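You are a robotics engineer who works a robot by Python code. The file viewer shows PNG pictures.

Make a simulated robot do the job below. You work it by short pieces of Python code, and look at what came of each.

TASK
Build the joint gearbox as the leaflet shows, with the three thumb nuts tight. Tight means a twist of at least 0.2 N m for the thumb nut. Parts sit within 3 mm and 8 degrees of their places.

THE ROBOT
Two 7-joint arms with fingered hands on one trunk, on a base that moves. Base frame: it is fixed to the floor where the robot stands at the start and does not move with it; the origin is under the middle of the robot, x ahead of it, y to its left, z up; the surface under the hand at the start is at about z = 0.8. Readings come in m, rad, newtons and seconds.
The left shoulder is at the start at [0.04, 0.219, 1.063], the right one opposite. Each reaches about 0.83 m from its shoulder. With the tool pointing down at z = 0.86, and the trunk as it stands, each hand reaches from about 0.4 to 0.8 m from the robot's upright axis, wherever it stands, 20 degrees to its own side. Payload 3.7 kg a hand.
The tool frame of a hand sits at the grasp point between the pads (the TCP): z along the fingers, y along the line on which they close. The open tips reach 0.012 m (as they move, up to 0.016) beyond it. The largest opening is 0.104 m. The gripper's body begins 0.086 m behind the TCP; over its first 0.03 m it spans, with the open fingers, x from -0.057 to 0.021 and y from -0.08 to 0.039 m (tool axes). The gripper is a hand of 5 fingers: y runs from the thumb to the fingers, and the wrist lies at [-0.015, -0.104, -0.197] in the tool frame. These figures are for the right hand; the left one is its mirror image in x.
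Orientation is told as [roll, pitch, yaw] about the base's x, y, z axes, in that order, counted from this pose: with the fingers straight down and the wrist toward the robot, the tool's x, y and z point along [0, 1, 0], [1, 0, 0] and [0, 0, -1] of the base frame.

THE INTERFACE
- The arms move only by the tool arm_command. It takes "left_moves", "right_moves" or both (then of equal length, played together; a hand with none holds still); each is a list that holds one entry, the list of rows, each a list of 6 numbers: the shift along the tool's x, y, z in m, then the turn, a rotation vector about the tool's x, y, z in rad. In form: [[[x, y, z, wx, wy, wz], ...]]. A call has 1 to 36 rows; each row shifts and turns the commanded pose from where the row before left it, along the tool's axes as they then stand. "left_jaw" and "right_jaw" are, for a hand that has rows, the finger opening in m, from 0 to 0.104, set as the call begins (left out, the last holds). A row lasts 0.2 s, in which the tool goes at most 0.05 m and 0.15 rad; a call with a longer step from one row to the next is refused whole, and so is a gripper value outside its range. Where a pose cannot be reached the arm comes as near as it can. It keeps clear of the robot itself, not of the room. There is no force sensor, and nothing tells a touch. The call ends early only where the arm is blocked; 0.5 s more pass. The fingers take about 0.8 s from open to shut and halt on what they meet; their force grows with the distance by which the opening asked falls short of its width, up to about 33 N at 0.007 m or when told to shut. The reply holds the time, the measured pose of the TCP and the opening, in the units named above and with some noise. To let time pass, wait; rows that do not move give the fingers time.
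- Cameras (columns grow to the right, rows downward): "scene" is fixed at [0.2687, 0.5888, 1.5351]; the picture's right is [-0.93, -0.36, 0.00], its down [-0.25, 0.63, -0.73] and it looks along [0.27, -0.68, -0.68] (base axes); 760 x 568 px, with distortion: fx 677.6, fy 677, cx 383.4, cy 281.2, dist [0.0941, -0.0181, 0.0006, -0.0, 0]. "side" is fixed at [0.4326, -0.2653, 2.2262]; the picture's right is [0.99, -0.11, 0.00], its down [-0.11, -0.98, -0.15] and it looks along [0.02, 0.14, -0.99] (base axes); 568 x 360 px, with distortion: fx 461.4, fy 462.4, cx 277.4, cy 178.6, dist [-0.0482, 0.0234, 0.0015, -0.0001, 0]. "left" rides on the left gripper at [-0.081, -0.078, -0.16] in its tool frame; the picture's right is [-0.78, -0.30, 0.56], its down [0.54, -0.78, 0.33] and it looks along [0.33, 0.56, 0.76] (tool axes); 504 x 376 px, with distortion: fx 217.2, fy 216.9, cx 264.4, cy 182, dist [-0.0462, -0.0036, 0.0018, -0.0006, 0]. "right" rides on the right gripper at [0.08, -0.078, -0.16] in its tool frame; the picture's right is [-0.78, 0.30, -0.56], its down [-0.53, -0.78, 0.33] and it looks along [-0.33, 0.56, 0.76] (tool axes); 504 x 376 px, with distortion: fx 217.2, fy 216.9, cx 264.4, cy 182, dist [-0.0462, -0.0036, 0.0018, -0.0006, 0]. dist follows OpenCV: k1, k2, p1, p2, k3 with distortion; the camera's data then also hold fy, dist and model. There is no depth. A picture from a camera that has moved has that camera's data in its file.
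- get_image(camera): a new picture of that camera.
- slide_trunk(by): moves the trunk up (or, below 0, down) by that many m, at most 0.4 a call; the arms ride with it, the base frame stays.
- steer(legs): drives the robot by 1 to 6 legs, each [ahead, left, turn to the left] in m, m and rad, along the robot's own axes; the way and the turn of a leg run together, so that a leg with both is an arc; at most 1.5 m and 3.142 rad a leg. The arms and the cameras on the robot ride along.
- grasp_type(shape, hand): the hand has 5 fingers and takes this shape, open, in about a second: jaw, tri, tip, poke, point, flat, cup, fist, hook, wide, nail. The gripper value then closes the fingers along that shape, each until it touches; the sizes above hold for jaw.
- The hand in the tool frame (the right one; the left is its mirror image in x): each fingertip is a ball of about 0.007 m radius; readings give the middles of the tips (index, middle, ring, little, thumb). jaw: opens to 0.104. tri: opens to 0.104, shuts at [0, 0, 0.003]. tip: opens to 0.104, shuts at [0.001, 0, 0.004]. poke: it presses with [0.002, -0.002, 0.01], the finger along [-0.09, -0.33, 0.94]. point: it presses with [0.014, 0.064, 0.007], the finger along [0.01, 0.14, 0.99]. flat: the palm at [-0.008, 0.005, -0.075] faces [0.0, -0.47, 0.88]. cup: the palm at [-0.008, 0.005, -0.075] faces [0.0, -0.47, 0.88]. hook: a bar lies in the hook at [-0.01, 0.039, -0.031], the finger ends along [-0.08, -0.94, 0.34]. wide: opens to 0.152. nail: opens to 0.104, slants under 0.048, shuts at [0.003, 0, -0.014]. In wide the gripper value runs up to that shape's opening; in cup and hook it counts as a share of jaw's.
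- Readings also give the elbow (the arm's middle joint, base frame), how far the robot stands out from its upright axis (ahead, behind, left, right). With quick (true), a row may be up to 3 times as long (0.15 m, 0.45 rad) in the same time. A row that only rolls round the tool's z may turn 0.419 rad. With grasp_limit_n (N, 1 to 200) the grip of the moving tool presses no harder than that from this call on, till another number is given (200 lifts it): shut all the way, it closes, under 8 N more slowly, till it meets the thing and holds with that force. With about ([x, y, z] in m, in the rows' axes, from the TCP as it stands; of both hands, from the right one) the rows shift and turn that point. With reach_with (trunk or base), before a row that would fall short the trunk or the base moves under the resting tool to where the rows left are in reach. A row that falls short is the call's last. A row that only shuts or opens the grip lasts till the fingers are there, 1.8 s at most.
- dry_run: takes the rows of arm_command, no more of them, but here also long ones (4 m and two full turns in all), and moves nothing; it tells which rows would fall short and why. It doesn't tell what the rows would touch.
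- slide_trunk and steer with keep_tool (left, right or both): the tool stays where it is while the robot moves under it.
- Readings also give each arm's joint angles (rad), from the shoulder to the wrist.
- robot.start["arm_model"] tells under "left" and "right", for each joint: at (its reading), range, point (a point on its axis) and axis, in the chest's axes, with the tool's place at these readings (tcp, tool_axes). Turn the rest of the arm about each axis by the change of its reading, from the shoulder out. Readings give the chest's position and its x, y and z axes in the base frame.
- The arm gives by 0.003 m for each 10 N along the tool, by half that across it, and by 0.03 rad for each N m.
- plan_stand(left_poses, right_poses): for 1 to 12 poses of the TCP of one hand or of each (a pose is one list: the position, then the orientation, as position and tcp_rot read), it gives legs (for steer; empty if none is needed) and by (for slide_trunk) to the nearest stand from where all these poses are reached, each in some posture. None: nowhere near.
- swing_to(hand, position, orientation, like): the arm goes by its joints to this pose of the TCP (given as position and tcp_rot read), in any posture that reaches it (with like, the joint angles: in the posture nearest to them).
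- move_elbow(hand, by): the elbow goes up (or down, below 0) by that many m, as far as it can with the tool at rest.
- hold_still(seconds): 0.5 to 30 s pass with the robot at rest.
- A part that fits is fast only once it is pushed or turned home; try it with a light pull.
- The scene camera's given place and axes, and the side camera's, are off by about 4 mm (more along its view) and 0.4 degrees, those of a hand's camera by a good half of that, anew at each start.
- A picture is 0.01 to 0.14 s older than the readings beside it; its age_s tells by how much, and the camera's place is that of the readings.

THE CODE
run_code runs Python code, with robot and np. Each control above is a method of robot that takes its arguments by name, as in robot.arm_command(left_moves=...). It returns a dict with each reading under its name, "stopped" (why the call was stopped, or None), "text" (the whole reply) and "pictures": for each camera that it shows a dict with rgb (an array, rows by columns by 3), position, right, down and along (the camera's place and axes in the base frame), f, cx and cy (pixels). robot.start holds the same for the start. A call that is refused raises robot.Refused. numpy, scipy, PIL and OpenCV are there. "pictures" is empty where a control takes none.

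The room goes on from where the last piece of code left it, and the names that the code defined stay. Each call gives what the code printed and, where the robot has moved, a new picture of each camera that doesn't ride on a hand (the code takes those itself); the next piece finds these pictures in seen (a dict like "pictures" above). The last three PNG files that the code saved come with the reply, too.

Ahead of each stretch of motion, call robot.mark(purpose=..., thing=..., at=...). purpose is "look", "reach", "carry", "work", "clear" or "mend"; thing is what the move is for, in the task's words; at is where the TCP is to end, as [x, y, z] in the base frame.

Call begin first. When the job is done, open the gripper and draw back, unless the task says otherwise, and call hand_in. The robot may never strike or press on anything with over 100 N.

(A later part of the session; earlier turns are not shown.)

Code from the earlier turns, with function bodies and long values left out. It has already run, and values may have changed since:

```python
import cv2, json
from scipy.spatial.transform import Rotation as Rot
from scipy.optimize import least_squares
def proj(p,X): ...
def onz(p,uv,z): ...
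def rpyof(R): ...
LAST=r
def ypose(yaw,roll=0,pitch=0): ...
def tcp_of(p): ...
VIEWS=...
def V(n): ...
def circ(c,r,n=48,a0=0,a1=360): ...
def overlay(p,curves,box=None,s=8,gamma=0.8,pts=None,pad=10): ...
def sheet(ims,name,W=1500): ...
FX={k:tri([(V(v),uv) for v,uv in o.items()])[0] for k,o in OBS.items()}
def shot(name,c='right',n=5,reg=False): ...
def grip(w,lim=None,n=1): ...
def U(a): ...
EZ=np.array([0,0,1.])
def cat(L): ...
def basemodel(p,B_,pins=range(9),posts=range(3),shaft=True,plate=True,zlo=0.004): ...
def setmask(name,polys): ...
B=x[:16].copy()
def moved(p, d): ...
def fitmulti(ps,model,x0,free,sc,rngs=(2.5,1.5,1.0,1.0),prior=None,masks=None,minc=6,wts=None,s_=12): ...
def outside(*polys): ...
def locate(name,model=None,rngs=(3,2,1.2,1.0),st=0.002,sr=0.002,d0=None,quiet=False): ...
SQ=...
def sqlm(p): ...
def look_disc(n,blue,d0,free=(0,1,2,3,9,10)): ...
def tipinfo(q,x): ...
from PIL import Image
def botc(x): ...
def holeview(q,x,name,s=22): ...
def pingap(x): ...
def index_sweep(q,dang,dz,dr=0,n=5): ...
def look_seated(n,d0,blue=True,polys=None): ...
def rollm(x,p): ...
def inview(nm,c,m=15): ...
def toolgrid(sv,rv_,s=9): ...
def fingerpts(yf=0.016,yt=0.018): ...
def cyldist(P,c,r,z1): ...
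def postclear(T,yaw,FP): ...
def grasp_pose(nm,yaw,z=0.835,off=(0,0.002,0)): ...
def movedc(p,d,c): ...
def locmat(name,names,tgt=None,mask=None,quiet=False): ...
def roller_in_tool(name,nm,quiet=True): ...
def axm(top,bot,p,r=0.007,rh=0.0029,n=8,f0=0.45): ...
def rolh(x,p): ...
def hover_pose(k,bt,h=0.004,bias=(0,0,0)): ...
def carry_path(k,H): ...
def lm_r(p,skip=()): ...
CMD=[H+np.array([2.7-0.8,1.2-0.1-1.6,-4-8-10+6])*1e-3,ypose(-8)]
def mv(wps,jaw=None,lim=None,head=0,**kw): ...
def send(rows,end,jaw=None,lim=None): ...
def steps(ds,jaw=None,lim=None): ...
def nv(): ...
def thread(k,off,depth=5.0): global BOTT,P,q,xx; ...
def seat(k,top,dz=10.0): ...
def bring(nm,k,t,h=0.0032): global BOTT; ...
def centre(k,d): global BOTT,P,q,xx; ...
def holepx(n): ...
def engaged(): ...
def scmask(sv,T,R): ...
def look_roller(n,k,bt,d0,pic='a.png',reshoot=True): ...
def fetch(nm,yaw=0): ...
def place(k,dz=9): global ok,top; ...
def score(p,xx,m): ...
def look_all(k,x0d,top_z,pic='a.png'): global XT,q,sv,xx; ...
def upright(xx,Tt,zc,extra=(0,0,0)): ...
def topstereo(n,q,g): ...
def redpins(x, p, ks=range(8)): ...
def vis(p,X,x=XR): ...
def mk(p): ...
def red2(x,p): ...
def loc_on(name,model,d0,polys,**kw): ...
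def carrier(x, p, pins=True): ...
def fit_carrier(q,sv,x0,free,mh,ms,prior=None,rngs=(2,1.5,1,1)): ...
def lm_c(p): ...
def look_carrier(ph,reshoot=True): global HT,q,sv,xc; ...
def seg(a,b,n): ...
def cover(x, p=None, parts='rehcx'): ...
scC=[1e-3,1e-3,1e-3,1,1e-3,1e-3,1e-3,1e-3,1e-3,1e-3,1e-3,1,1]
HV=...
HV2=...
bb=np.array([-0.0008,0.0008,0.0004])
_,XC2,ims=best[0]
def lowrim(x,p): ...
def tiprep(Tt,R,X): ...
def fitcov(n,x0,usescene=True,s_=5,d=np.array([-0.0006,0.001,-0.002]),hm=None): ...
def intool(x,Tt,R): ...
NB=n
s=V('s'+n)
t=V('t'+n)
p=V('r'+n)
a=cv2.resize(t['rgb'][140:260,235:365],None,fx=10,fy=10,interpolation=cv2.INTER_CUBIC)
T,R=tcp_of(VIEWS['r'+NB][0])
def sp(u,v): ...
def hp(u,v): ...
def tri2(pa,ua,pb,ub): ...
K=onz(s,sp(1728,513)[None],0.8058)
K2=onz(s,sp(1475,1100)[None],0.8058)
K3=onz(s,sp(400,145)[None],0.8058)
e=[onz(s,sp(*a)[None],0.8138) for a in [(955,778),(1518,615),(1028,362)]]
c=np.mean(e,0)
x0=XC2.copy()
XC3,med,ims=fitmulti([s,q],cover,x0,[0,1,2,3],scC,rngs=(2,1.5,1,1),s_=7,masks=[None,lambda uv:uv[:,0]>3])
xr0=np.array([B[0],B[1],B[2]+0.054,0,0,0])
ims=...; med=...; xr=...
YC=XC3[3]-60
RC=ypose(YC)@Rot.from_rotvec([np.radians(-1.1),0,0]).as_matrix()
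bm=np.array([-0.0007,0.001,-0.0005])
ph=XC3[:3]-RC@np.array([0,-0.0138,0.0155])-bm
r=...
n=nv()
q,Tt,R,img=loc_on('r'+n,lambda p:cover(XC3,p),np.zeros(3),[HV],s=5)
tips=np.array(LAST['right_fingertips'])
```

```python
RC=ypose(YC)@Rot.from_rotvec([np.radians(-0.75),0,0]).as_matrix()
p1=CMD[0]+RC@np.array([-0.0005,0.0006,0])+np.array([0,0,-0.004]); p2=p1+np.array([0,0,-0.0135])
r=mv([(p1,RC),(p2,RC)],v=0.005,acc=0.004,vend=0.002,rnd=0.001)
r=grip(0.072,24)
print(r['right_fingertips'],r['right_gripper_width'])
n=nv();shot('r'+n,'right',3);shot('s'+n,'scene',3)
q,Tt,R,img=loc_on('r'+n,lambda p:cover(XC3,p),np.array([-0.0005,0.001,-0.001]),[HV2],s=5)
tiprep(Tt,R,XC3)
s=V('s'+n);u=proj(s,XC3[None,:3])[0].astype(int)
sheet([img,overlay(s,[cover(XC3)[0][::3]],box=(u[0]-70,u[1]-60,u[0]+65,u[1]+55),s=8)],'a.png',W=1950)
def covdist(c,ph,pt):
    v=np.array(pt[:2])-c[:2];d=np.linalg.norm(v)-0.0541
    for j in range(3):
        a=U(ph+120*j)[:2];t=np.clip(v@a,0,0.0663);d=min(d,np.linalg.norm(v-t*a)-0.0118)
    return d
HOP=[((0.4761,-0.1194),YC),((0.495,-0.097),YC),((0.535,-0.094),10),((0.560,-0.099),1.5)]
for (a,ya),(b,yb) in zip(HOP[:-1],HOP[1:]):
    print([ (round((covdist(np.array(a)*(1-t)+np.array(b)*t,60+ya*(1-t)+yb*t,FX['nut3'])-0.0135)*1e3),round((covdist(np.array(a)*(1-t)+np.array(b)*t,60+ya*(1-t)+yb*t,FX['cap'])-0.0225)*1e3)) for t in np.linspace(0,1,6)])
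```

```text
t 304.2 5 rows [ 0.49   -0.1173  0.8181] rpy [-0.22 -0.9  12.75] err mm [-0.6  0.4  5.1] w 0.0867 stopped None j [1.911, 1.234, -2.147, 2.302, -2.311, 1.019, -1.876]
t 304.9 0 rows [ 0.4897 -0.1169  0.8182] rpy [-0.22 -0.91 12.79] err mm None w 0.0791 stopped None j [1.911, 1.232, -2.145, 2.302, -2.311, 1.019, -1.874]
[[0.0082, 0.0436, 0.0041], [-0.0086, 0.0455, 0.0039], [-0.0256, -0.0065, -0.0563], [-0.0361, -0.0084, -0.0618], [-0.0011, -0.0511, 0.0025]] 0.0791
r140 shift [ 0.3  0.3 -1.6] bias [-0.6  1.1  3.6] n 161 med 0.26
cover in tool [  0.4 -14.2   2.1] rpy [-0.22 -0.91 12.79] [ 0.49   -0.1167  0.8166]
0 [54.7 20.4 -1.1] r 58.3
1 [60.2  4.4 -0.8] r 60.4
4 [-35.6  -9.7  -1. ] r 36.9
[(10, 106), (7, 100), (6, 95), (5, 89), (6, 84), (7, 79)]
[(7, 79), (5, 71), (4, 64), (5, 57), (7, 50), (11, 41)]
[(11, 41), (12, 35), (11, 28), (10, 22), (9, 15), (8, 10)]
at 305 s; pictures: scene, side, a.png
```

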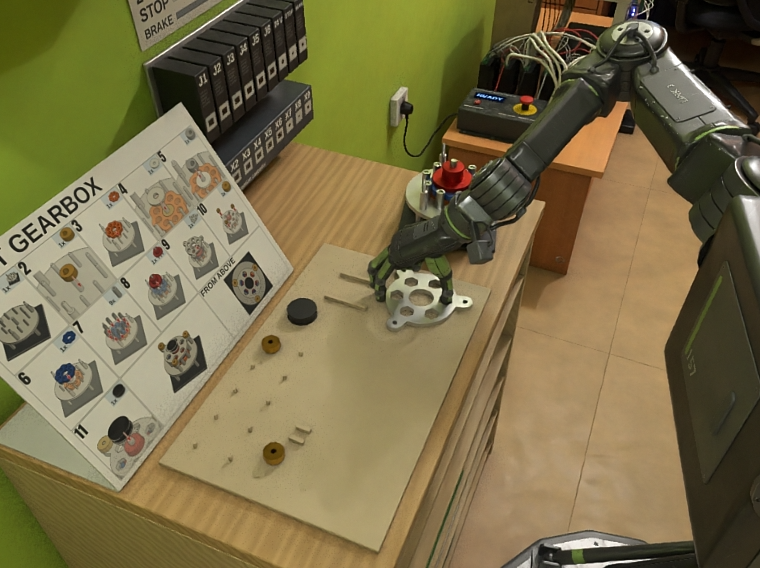

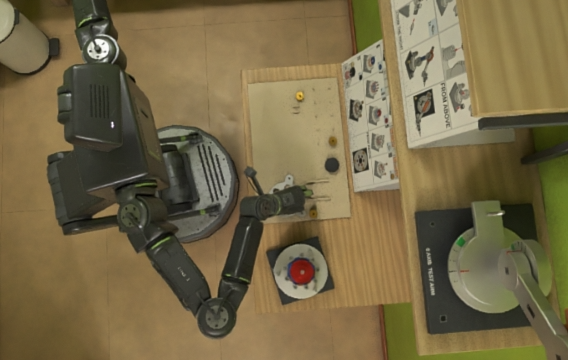

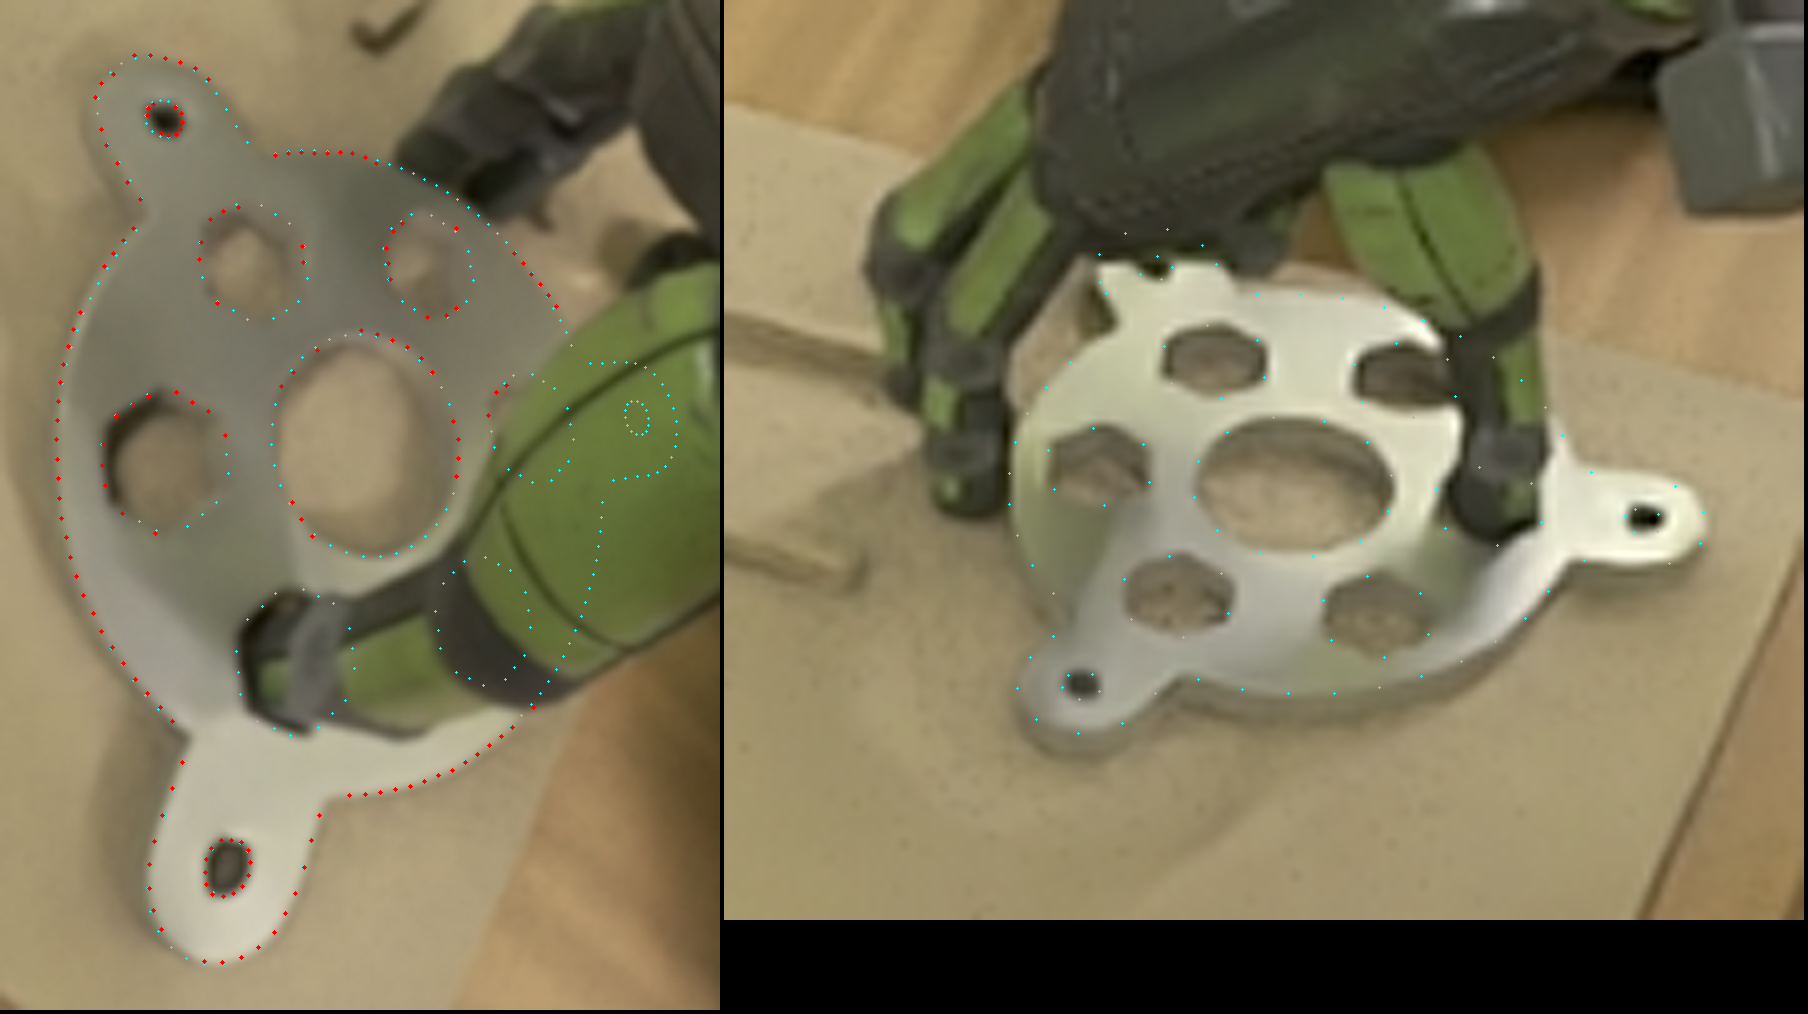

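```python
robot.mark(purpose='mend',thing='cover',at=[0.574,-0.0987,0.8235])
r=steps([(0,0,0.3),(0,0,0.7),(0,0,1.2),(0,0,1.2),(0,0,1),(0,0,1.3),(0,0,3),(0,0,4.5),(0,0,3)],lim=14)
print(r['right_fingertips'],r['right_gripper_width'])
n=nv();shot('r'+n,'right',1)
x0=XC3.copy();x0[2]+=0.0105
x,med,ims,Tt,R=fitcov(n,x0,d=np.array([-0.0003,0.0005,-0.0013]))
print(np.round(x,4),med);tiprep(Tt,R,x)
c2,R2_=intool(x,Tt,R);print(np.round(c2*1e3,2),np.round(np.degrees(R2_[:2,2]),2))
sheet(ims,'a.png')
```

```text
t 307.1 9 rows [ 0.49   -0.1163  0.8295] rpy [-0.2  -0.79 12.85] err mm [-0.6  1.5  0.3] w 0.0752 stopped None j [1.937, 1.243, -2.128, 2.314, -2.265, 1.042, -1.902]
[[0.0074, 0.0438, 0.0035], [-0.0092, 0.0426, 0.0037], [-0.0251, -0.0036, -0.066], [-0.0363, -0.0052, -0.07], [0.0, -0.0469, 0.0027]] 0.0752
[ 0.4755 -0.119   0.8247 73.2549  0.0541  0.0663  0.0118  0.0035  0.019   0.0372  0.0101  2.1366  0.5643] 0.14204532837473893
cover in tool [  0.  -14.6   3.2] rpy [-0.2  -0.79 12.85] [ 0.4897 -0.1158  0.8282]
0 [55.3 20.2  0.5] r 58.9
1 [57.8  3.7  0.4] r 57.9
4 [-31.5  -7.2   0.1] r 32.3
[  0.01 -14.6    3.24] [-2.41  0.87]
at 307 s; pictures: scene, side, a.png
```

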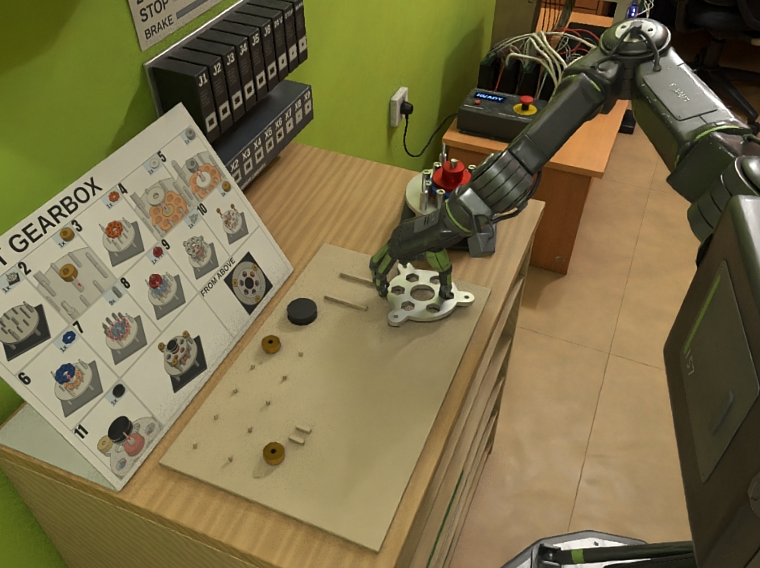

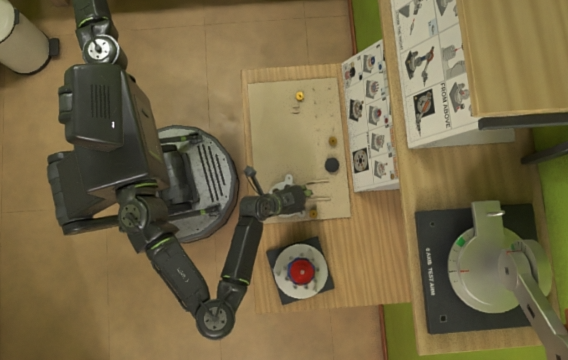

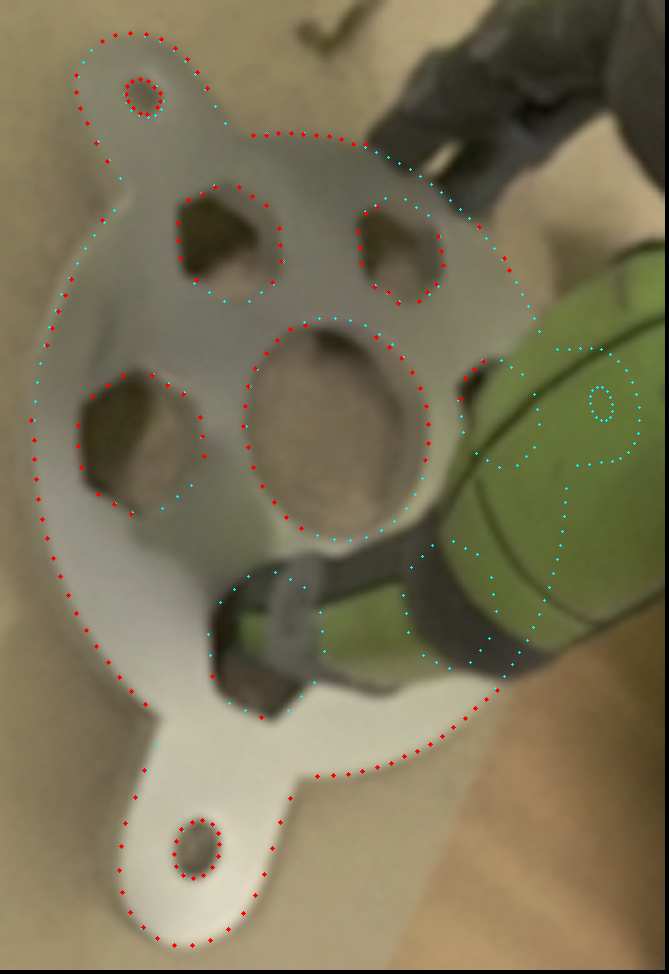

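```python
tl=Rot.from_rotvec([np.radians(-0.75),0,0]).as_matrix()
off=CMD[0]-(x[:3]-CMD[1]@c2)
def cw(cx,cy,cz,yaw):
    Rn=ypose(yaw)@tl;return (np.array([cx,cy,cz])-Rn@c2+off,Rn)
wps=[cw(0.492,-0.095,0.8275,YC),cw(0.535,-0.092,0.8275,10),cw(0.560,-0.099,0.8265,1.2),cw(0.560,-0.099,0.8200,1.2)]
r=mv(wps,v=0.016,w=0.06,acc=0.005,vend=0.003,rnd=0.012)
print(r['right_fingertips'],r['right_gripper_width'])
n=nv();shot('r'+n,'right',3);shot('s'+n,'scene',3)
x0=XC3.copy();x0[:4]=[0.56,-0.099,0.820,61.5]
x,med,ims,Tt,R=fitcov(n,x0,d=np.array([-0.0003,0.0005,-0.0013]))
print(np.round(x,4),med);tiprep(Tt,R,x)
s=V('s'+n);u=proj(s,x[None,:3])[0].astype(int)
sheet(ims+[overlay(s,[cover(x)[0][::3]],box=(u[0]-70,u[1]-60,u[0]+65,u[1]+55),s=8)],'a.png',W=1950)
```

```text
t 309.5 10 rows [ 0.5754 -0.1008  0.8259] rpy [-0.21 -0.58  1.04] err mm [-0.1 -0.1  1.5] w 0.0752 stopped None j [1.848, 0.984, -2.065, 2.002, -2.22, 1.068, -1.737]
[[0.0094, 0.0427, 0.0043], [-0.0092, 0.0426, 0.0037], [-0.0251, -0.0036, -0.066], [-0.0363, -0.0052, -0.07], [-0.0016, -0.0468, 0.0029]] 0.0752
[ 0.5605 -0.1004  0.8221 61.9557  0.0541  0.0663  0.0118  0.0035  0.019   0.0372  0.0101 -0.6287  0.6786] 0.2548580173628753
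cover in tool [  0.2 -14.6   2.3] rpy [-0.21 -0.58  1.04] [ 0.5751 -0.1003  0.8246]
0 [57.2 10.2 -1.4] r 58.1
1 [57.4 -8.4 -0.8] r 58.0
4 [-32.1  -2.4  -0.9] r 32.2
at 309 s; pictures: scene, side, a.png
```

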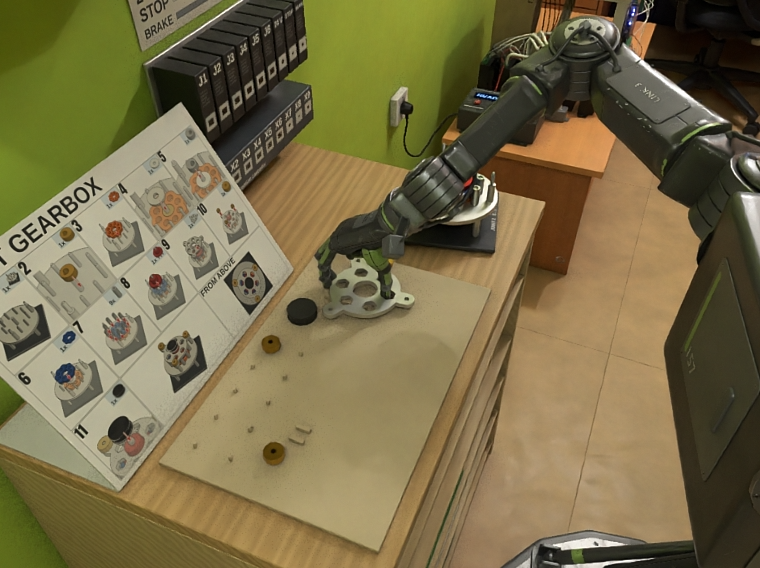

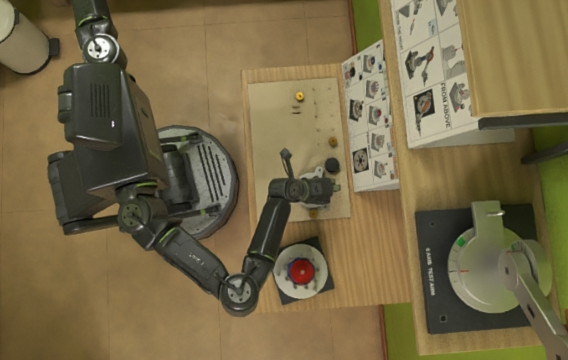

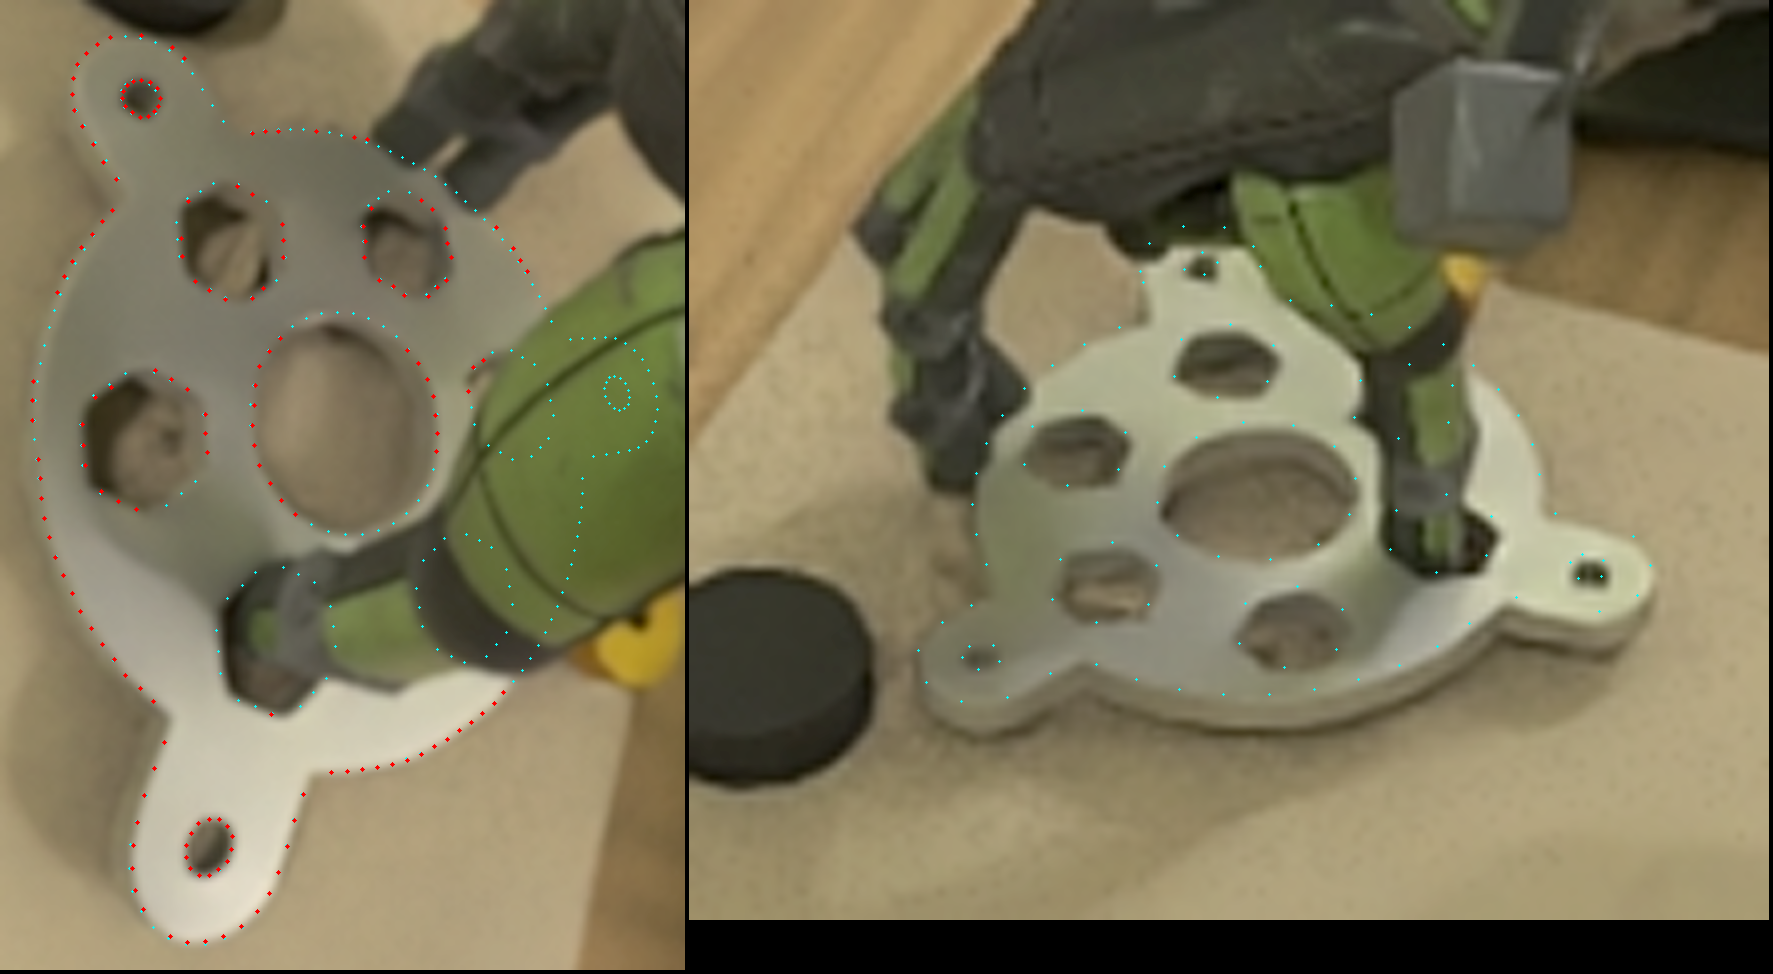

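```python
XC4=x.copy()
r=steps([(0,0,0),(0,0,-1.7),(0,0,-1.6)],jaw=0.086)
print(r['right_fingertips'],r['right_gripper_width'])
n=nv();shot('r'+n,'right',3);shot('s'+n,'scene',3)
x,med,ims,Tt,R=fitcov(n,XC4,d=np.array([-0.0003,0.0005,-0.0013]),hm=HV)
print(np.round(x,4),med);tiprep(Tt,R,x)
s=V('s'+n);u=proj(s,x[None,:3])[0].astype(int)
sheet(ims+[overlay(s,[cover(x)[0][::3]],box=(u[0]-70,u[1]-60,u[0]+65,u[1]+55),s=8)],'a.png',W=1950)
```

```text
t 311.3 3 rows [ 0.5731 -0.1014  0.8216] rpy [-0.09 -0.61  0.97] err mm [-2.4 -0.7  0.4] w 0.0837 stopped None j [1.841, 0.984, -2.066, 2.0, -2.231, 1.065, -1.73]
[[0.0089, 0.0503, 0.0041], [-0.0089, 0.05, 0.004], [-0.0253, -0.0074, -0.0565], [-0.0353, -0.0081, -0.0621], [0.0, -0.0514, 0.0032]] 0.0837
[ 0.5584 -0.1008  0.8215 62.0072  0.0541  0.0663  0.0118  0.0035  0.019   0.0372  0.0101 -0.5115  0.7848] 0.22456757425509527
cover in tool [  0.4 -14.4  -1.4] rpy [-0.09 -0.61  0.97] [ 0.5728 -0.1009  0.8203]
0 [64.6  9.6 -4.9] r 65.3
1 [64.6 -8.2 -4.7] r 65.1
4 [-36.9  -1.   -5. ] r 37.0
at 311 s; pictures: scene, side, a.png
```

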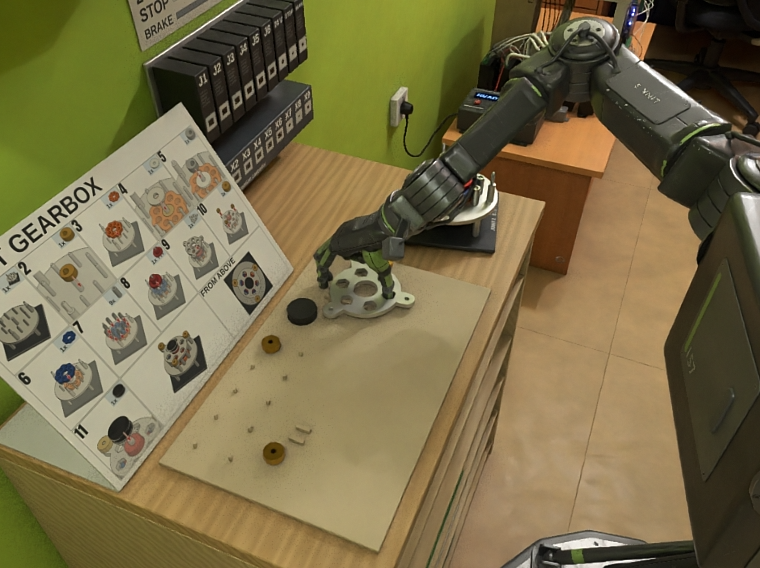

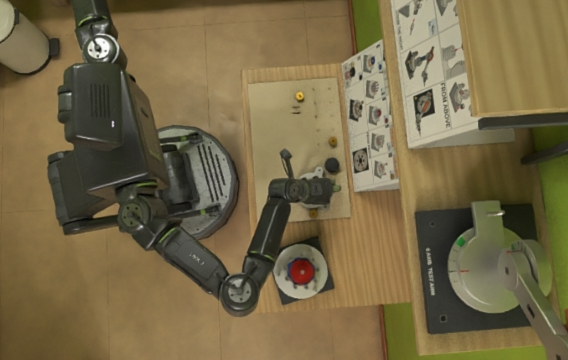

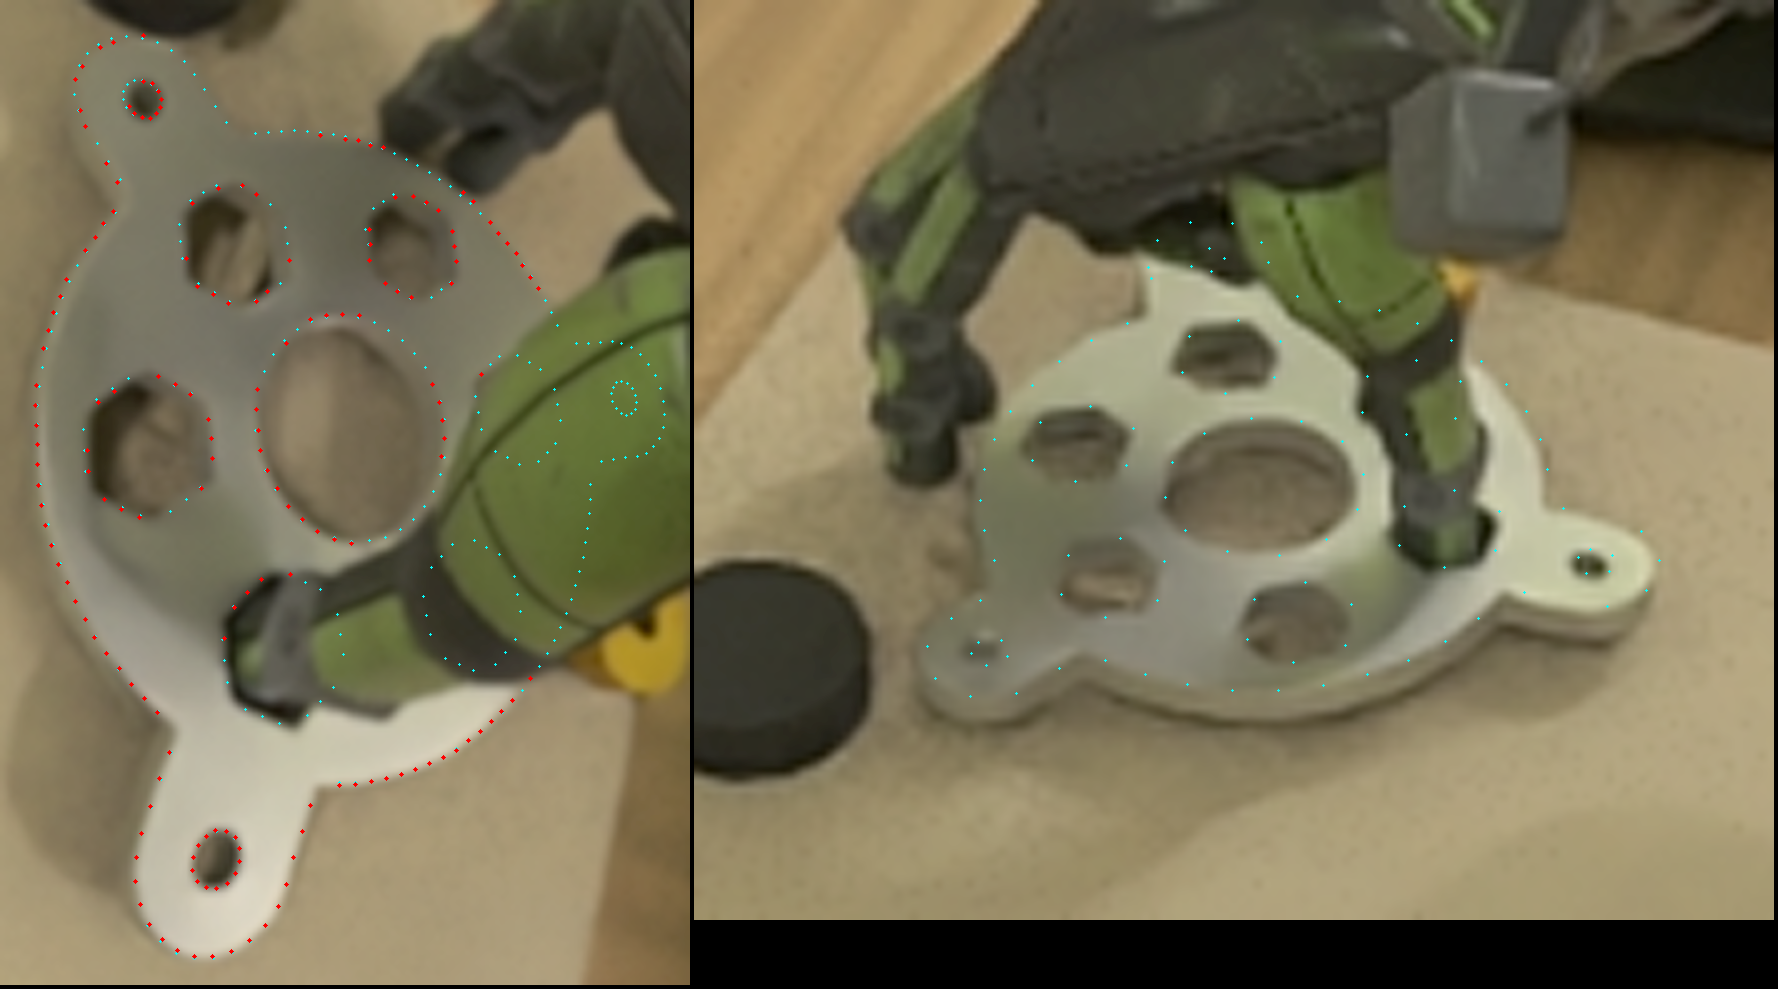

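```python
XC4=x.copy()
r=grip(0.071,17)
robot.mark(purpose='carry',thing='cover',at=[0.511,-0.336,0.899])
r=steps([(0,0,0.5),(0,0,2),(0,0,5),(0,0,7),(0,0,6)])
print(r['right_fingertips'],r['right_gripper_width'])
n=nv();shot('r'+n,'right',3);shot('s'+n,'scene',3)
x0=XC4.copy();x0[2]+=0.020
x,med,ims,Tt,R=fitcov(n,x0,d=np.array([-0.0003,0.0005,-0.0013]))
print(np.round(x,4),med);tiprep(Tt,R,x)
c2,R2_=intool(x,Tt,R);print(np.round(c2*1e3,2),np.round(np.degrees(R2_[:2,2]),2))
s=V('s'+n);u=proj(s,x[None,:3])[0].astype(int)
sheet(ims+[overlay(s,[cover(x)[0][::3]],box=(u[0]-70,u[1]-60,u[0]+65,u[1]+55),s=8)],'a.png',W=1950)
```

```text
t 312.4 0 rows [ 0.5731 -0.1015  0.8218] rpy [-0.08 -0.6   0.95] err mm None w 0.0744 stopped None j [1.841, 0.984, -2.066, 2.0, -2.231, 1.066, -1.731]
t 313.9 5 rows [ 0.5751 -0.0999  0.842 ] rpy [-0.12 -0.63  0.98] err mm [-0.4  0.8  0.4] w 0.0737 stopped None j [1.881, 0.991, -2.044, 2.005, -2.175, 1.094, -1.77]
[[0.0089, 0.0452, 0.0036], [-0.0092, 0.0451, 0.0041], [-0.0253, -0.0042, -0.0651], [-0.0365, -0.005, -0.0696], [0.0008, -0.0452, 0.0029]] 0.0737
[ 0.5621 -0.0999  0.8414 61.591   0.0541  0.0663  0.0118  0.0035  0.019   0.0372  0.0101 -0.1006  0.0101] 0.2655592444937329
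cover in tool [ -0.3 -12.7  -0.8] rpy [-0.12 -0.63  0.98] [ 0.5748 -0.0994  0.8407]
0 [57.7 10.2 -3.8] r 58.6
1 [58.  -7.9 -4.2] r 58.5
4 [-32.5   0.5  -4.1] r 32.5
[ -0.31 -12.67  -0.8 ] [-0.02  0.64]
at 314 s; pictures: scene, side, a.png
```

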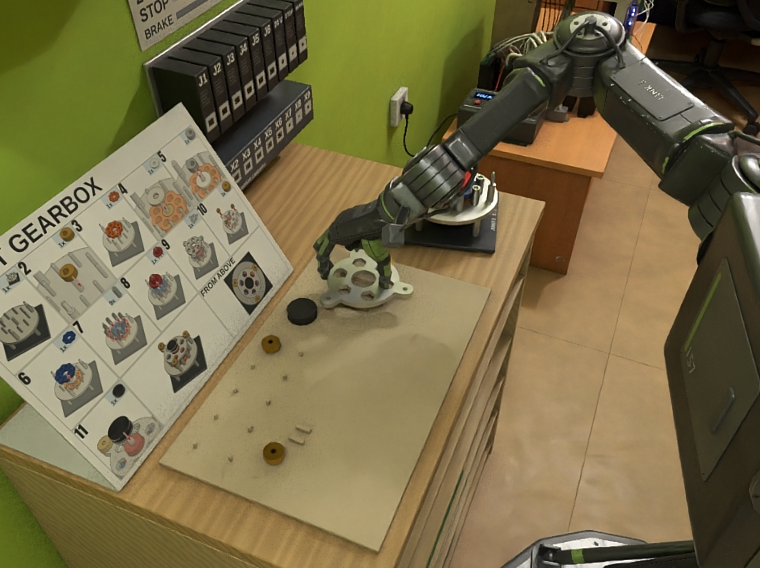

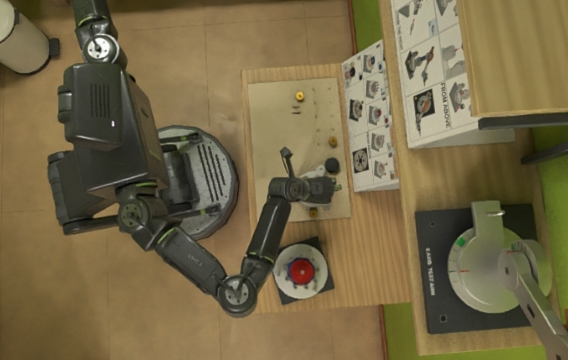

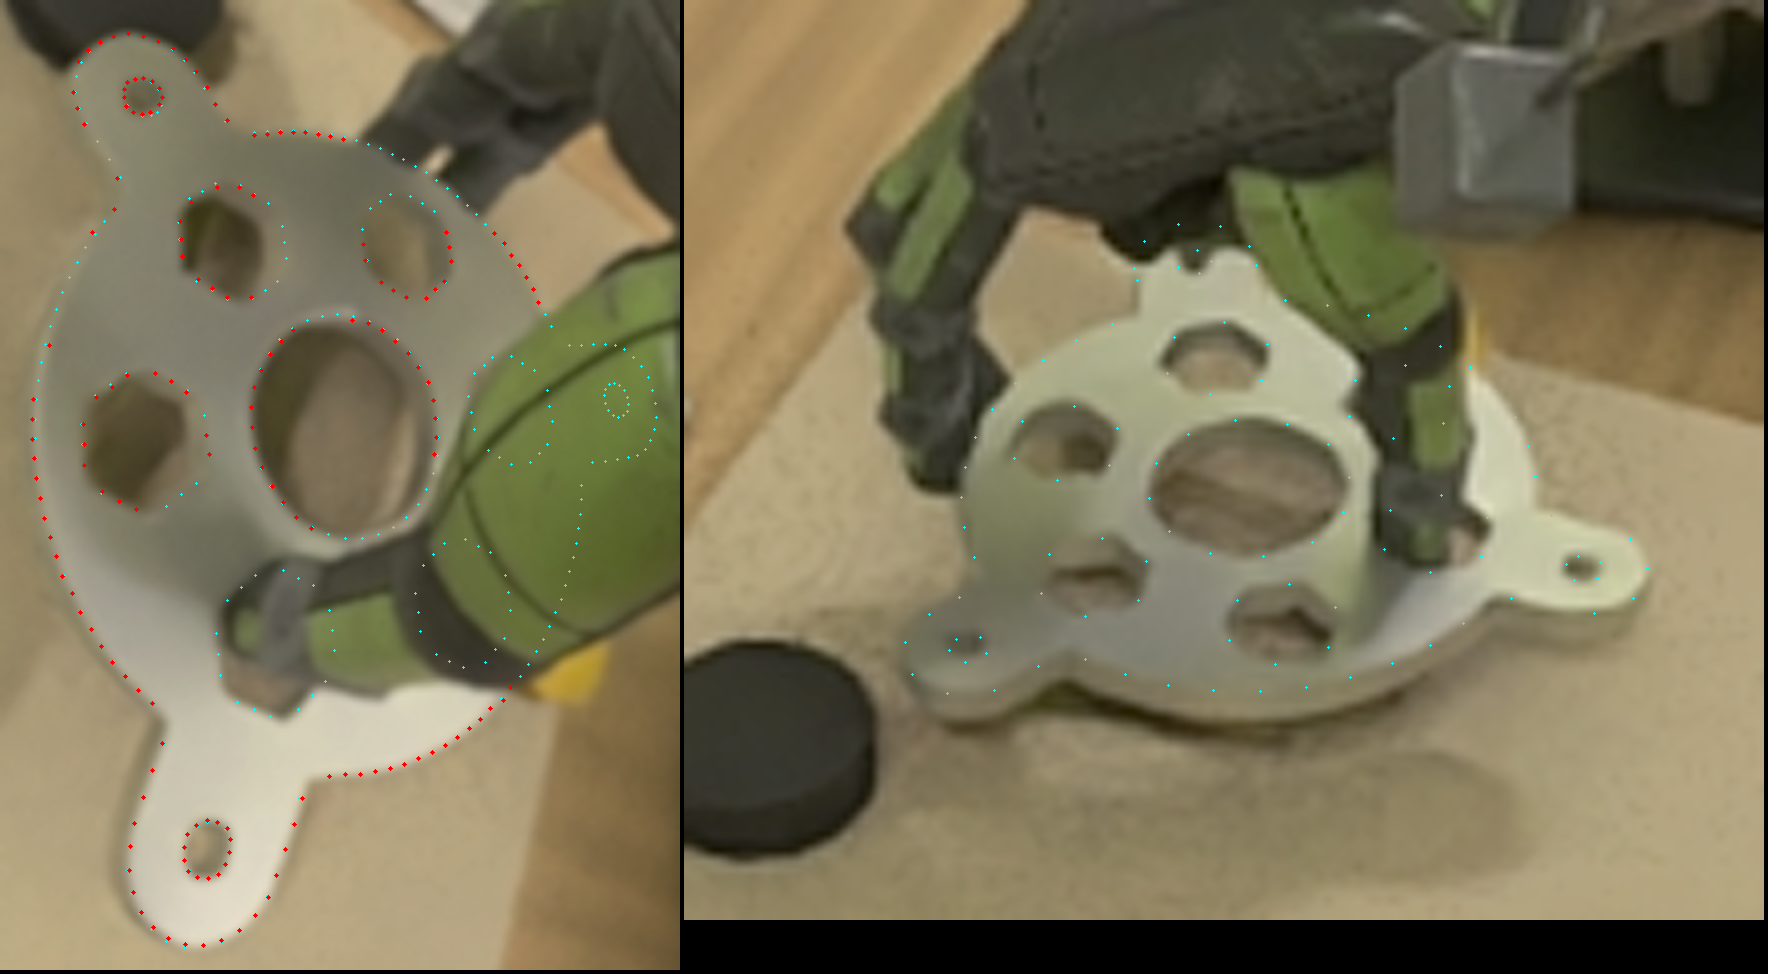

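```python
Rw=Rot.from_euler('z',B[3]+140,degrees=True).as_matrix()
RP=Rw@R2_.T
print(np.degrees(rpyof(RP)))
cC=np.array([B[0],B[1],B[2]+0.0563+0.005+0.008])
ph=cC-RP@c2-bb
w1=np.array([CMD[0][0]-0.01,CMD[0][1]-0.035,ph[2]+0.018]);w3=ph+np.array([0,0,0.018])
r=mv([(w1,CMD[1]),(w3,RP),(ph,RP)],v=0.03,w=0.1,acc=0.007,vend=0.004,rnd=0.05)
print(r['right_fingertips'],r['right_gripper_width'])
n=nv();shot('r'+n,'right',4);shot('s'+n,'scene',5)
p=V('r'+n);s=V('s'+n);xx=XC2.copy();xx[:3]=cC;xx[3]=B[3]+140
u=proj(s,cC[None])[0].astype(int)
sheet([overlay(p,[cover(xx)[0][::3]],box=(140,120,350,370),s=4),overlay(s,[cover(xx)[0][::3]],box=(u[0]-60,u[1]-50,u[0]+60,u[1]+70),s=8)],'a.png',W=1950)
```

```text
[-0.0244 -0.6389  0.9982]
t 317.5 15 rows [ 0.5082 -0.34    0.9255] rpy [-0.15 -0.66  0.93] err mm [-2.2 -2.7  0.2] w 0.0743 stopped None j [2.19, 1.728, -1.908, 1.99, -1.82, 1.262, -2.7]
[[0.0095, 0.0436, 0.0037], [-0.0092, 0.0451, 0.0041], [-0.0253, -0.0042, -0.0651], [-0.0365, -0.005, -0.0696], [0.0008, -0.0452, 0.0029]] 0.0743
at 318 s; pictures: scene, side, a.png
```

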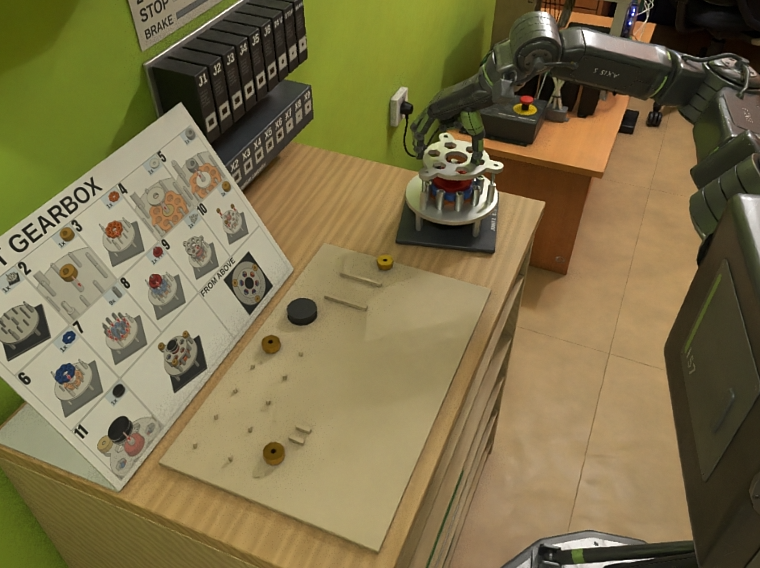

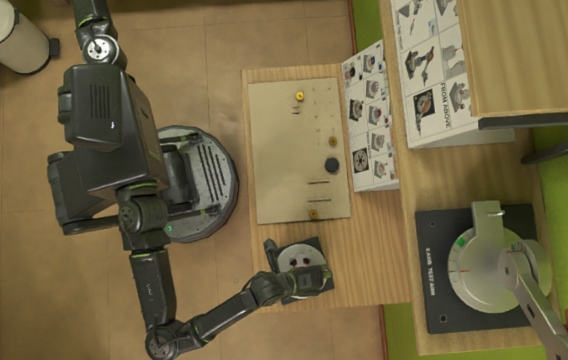

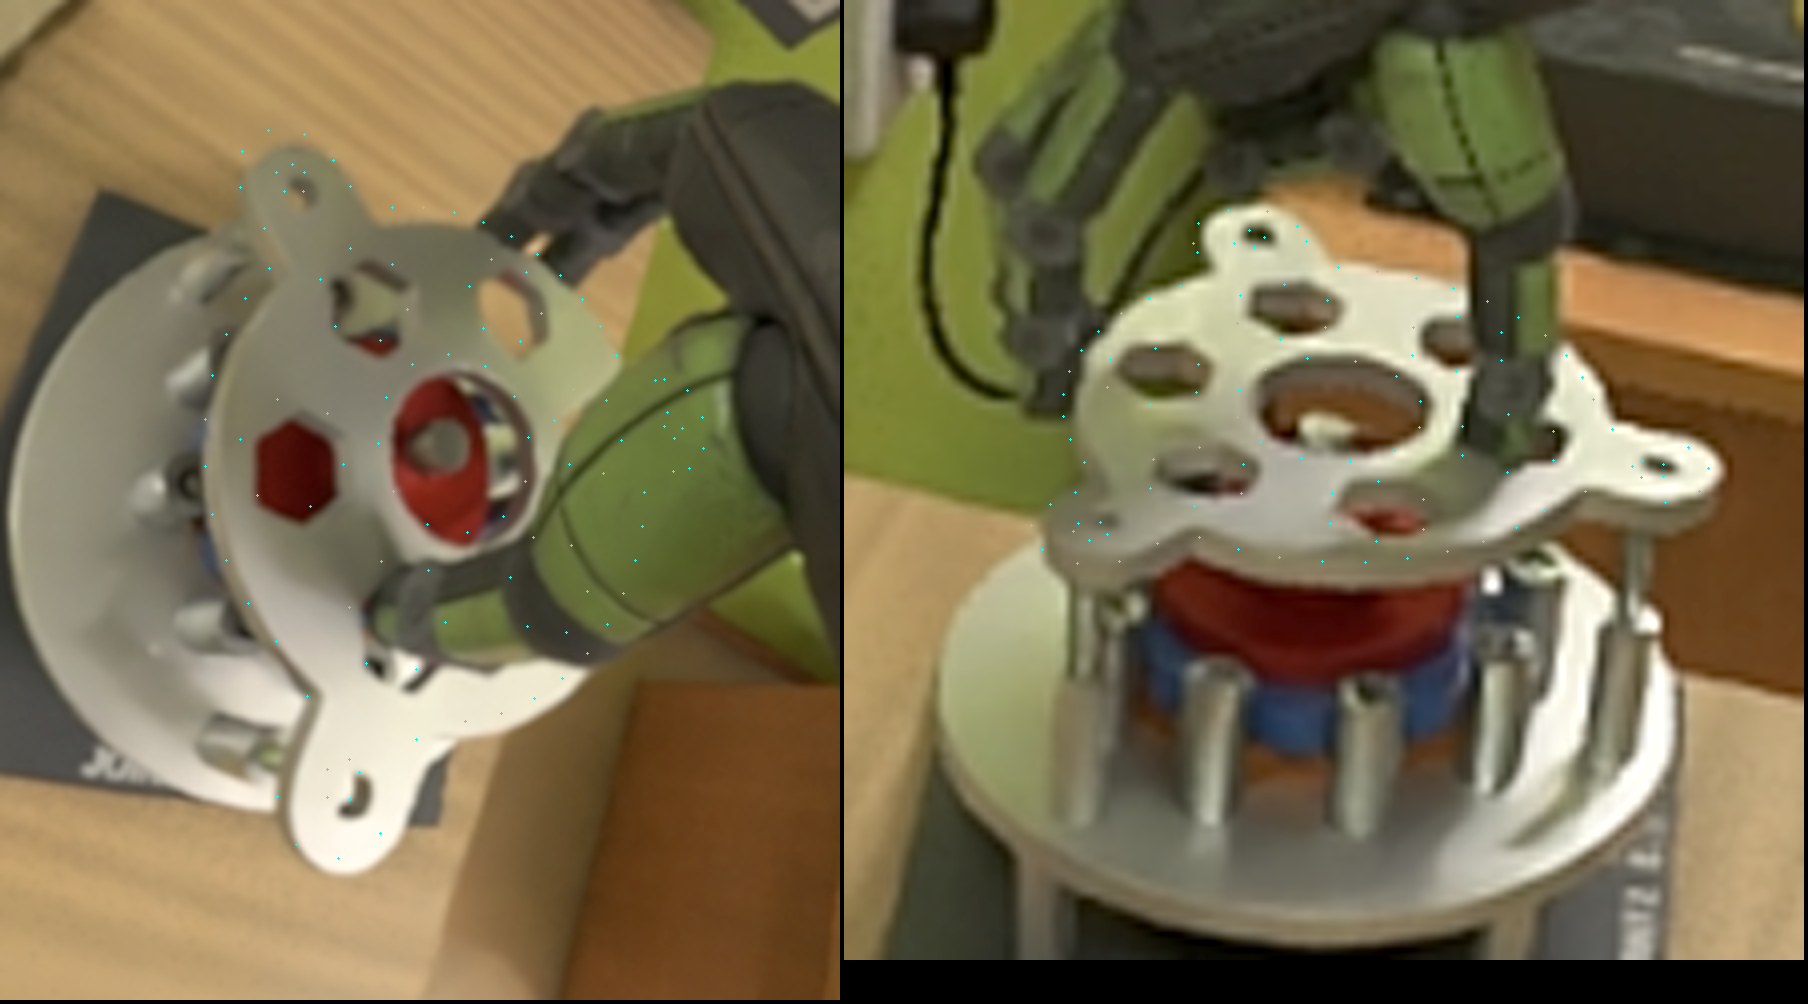

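```python
def covmask(p,x,grow=0.004):
    # outline polygons of the cover (top and bottom faces)
    P=[]
    for dz in (0,-0.008):
        c=np.array(x[:3])+dz*EZ
        P.append(proj(p,circ(c,x[4]+grow,40)[0]))
        for j in range(3):
            a=x[3]+120*j;e=c+x[5]*U(a)
            P.append(proj(p,np.vstack([circ(e,x[6]+grow,12,a-90,a+90)[0],c+(x[6]+grow)*U(a+90),c-(x[6]+grow)*U(a+90)])))
    return P
def covatbase(n,x0,d0=None,hm=None,free=[0,1,2,3,11,12]):
    nm='r'+n;hm=hm or HV2;T,R=tcp_of(VIEWS[nm][0])
    d=(CMD[0]+bb-T) if d0 is None else d0
    x=x0.copy()
    for it in range(2):
        setmask(nm,[hm]+covmask(moved(V(nm),np.r_[d[:3],0,0,0]),x))
        q=locate(nm,lambda p:cat([basemodel(p,B,pins=[],shaft=False,zlo=0.012),sqlm(p)]),d0=d,rngs=(4,3,2,1.2,1) if it==0 else (2,1.2,1),quiet=it==0);d=q['d']
        x,med,ims=fitmulti([q],cover,x,free,scC,rngs=(4,3,2,1.2,1) if it==0 else (1.5,1),masks=[outside(hm)],s_=5)
    rel=lambda x:(np.round((x[:3]-B[:3])*1e3,2),'ph',round(x[3]-B[3]-140,2),'tilt',np.round(x[11:],2))
    print('hand only',*rel(x),round(med,2))
    s=V('s'+n)
    xs,meds,ims2=fitmulti([q,s],cover,x,free,scC,rngs=(1.5,1,1),masks=[outside(hm),None],s_=5,wts=[1,1]);print('both     ',*rel(xs),round(meds,2))
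    xo,medo,ims3=fitmulti([s],cover,xs,[0,1,3],scC,rngs=(1.5,1,1),s_=9);print('scene    ',*rel(xo),round(medo,2))
    Tt=T+d[:3];print('bias',np.round((Tt-CMD[0])*1e3,1));tiprep(Tt,R,xs)
    return xs,q,Tt,R,[q['fitimg'](4),ims2[0],ims3[0]]
x0=xx.copy();x0[:2]+=[-0.002,-0.003]
xs,q,Tt,R,ims=covatbase(n,x0,d0=np.zeros(3));sheet(ims,'a.png',W=1950)
```

```text
r145 shift mm [0.11 0.94 0.51] turn deg [0.06 0.02 0.03] med 0.18 n 111
hand only [-1.38 -3.12 69.1 ] ph -0.02 tilt [ 0.72 -0.47] 0.19
both      [-1.37 -3.12 68.99] ph -0.04 tilt [ 0.62 -0.34] 0.16
scene     [-1.47 -3.07 68.99] ph 0.02 tilt [ 0.62 -0.34] 0.14
bias [-2.1 -1.7  0.7]
cover in tool [ -0.9 -12.7  -0.2] rpy [-0.15 -0.66  0.93] [ 0.5083 -0.339   0.926 ]
0 [56.2 11.3 -3.3] r 57.3
1 [58.  -7.4 -3.6] r 58.5
4 [-32.5   1.2  -3.5] r 32.5
at 318 s; pictures: a.png
```

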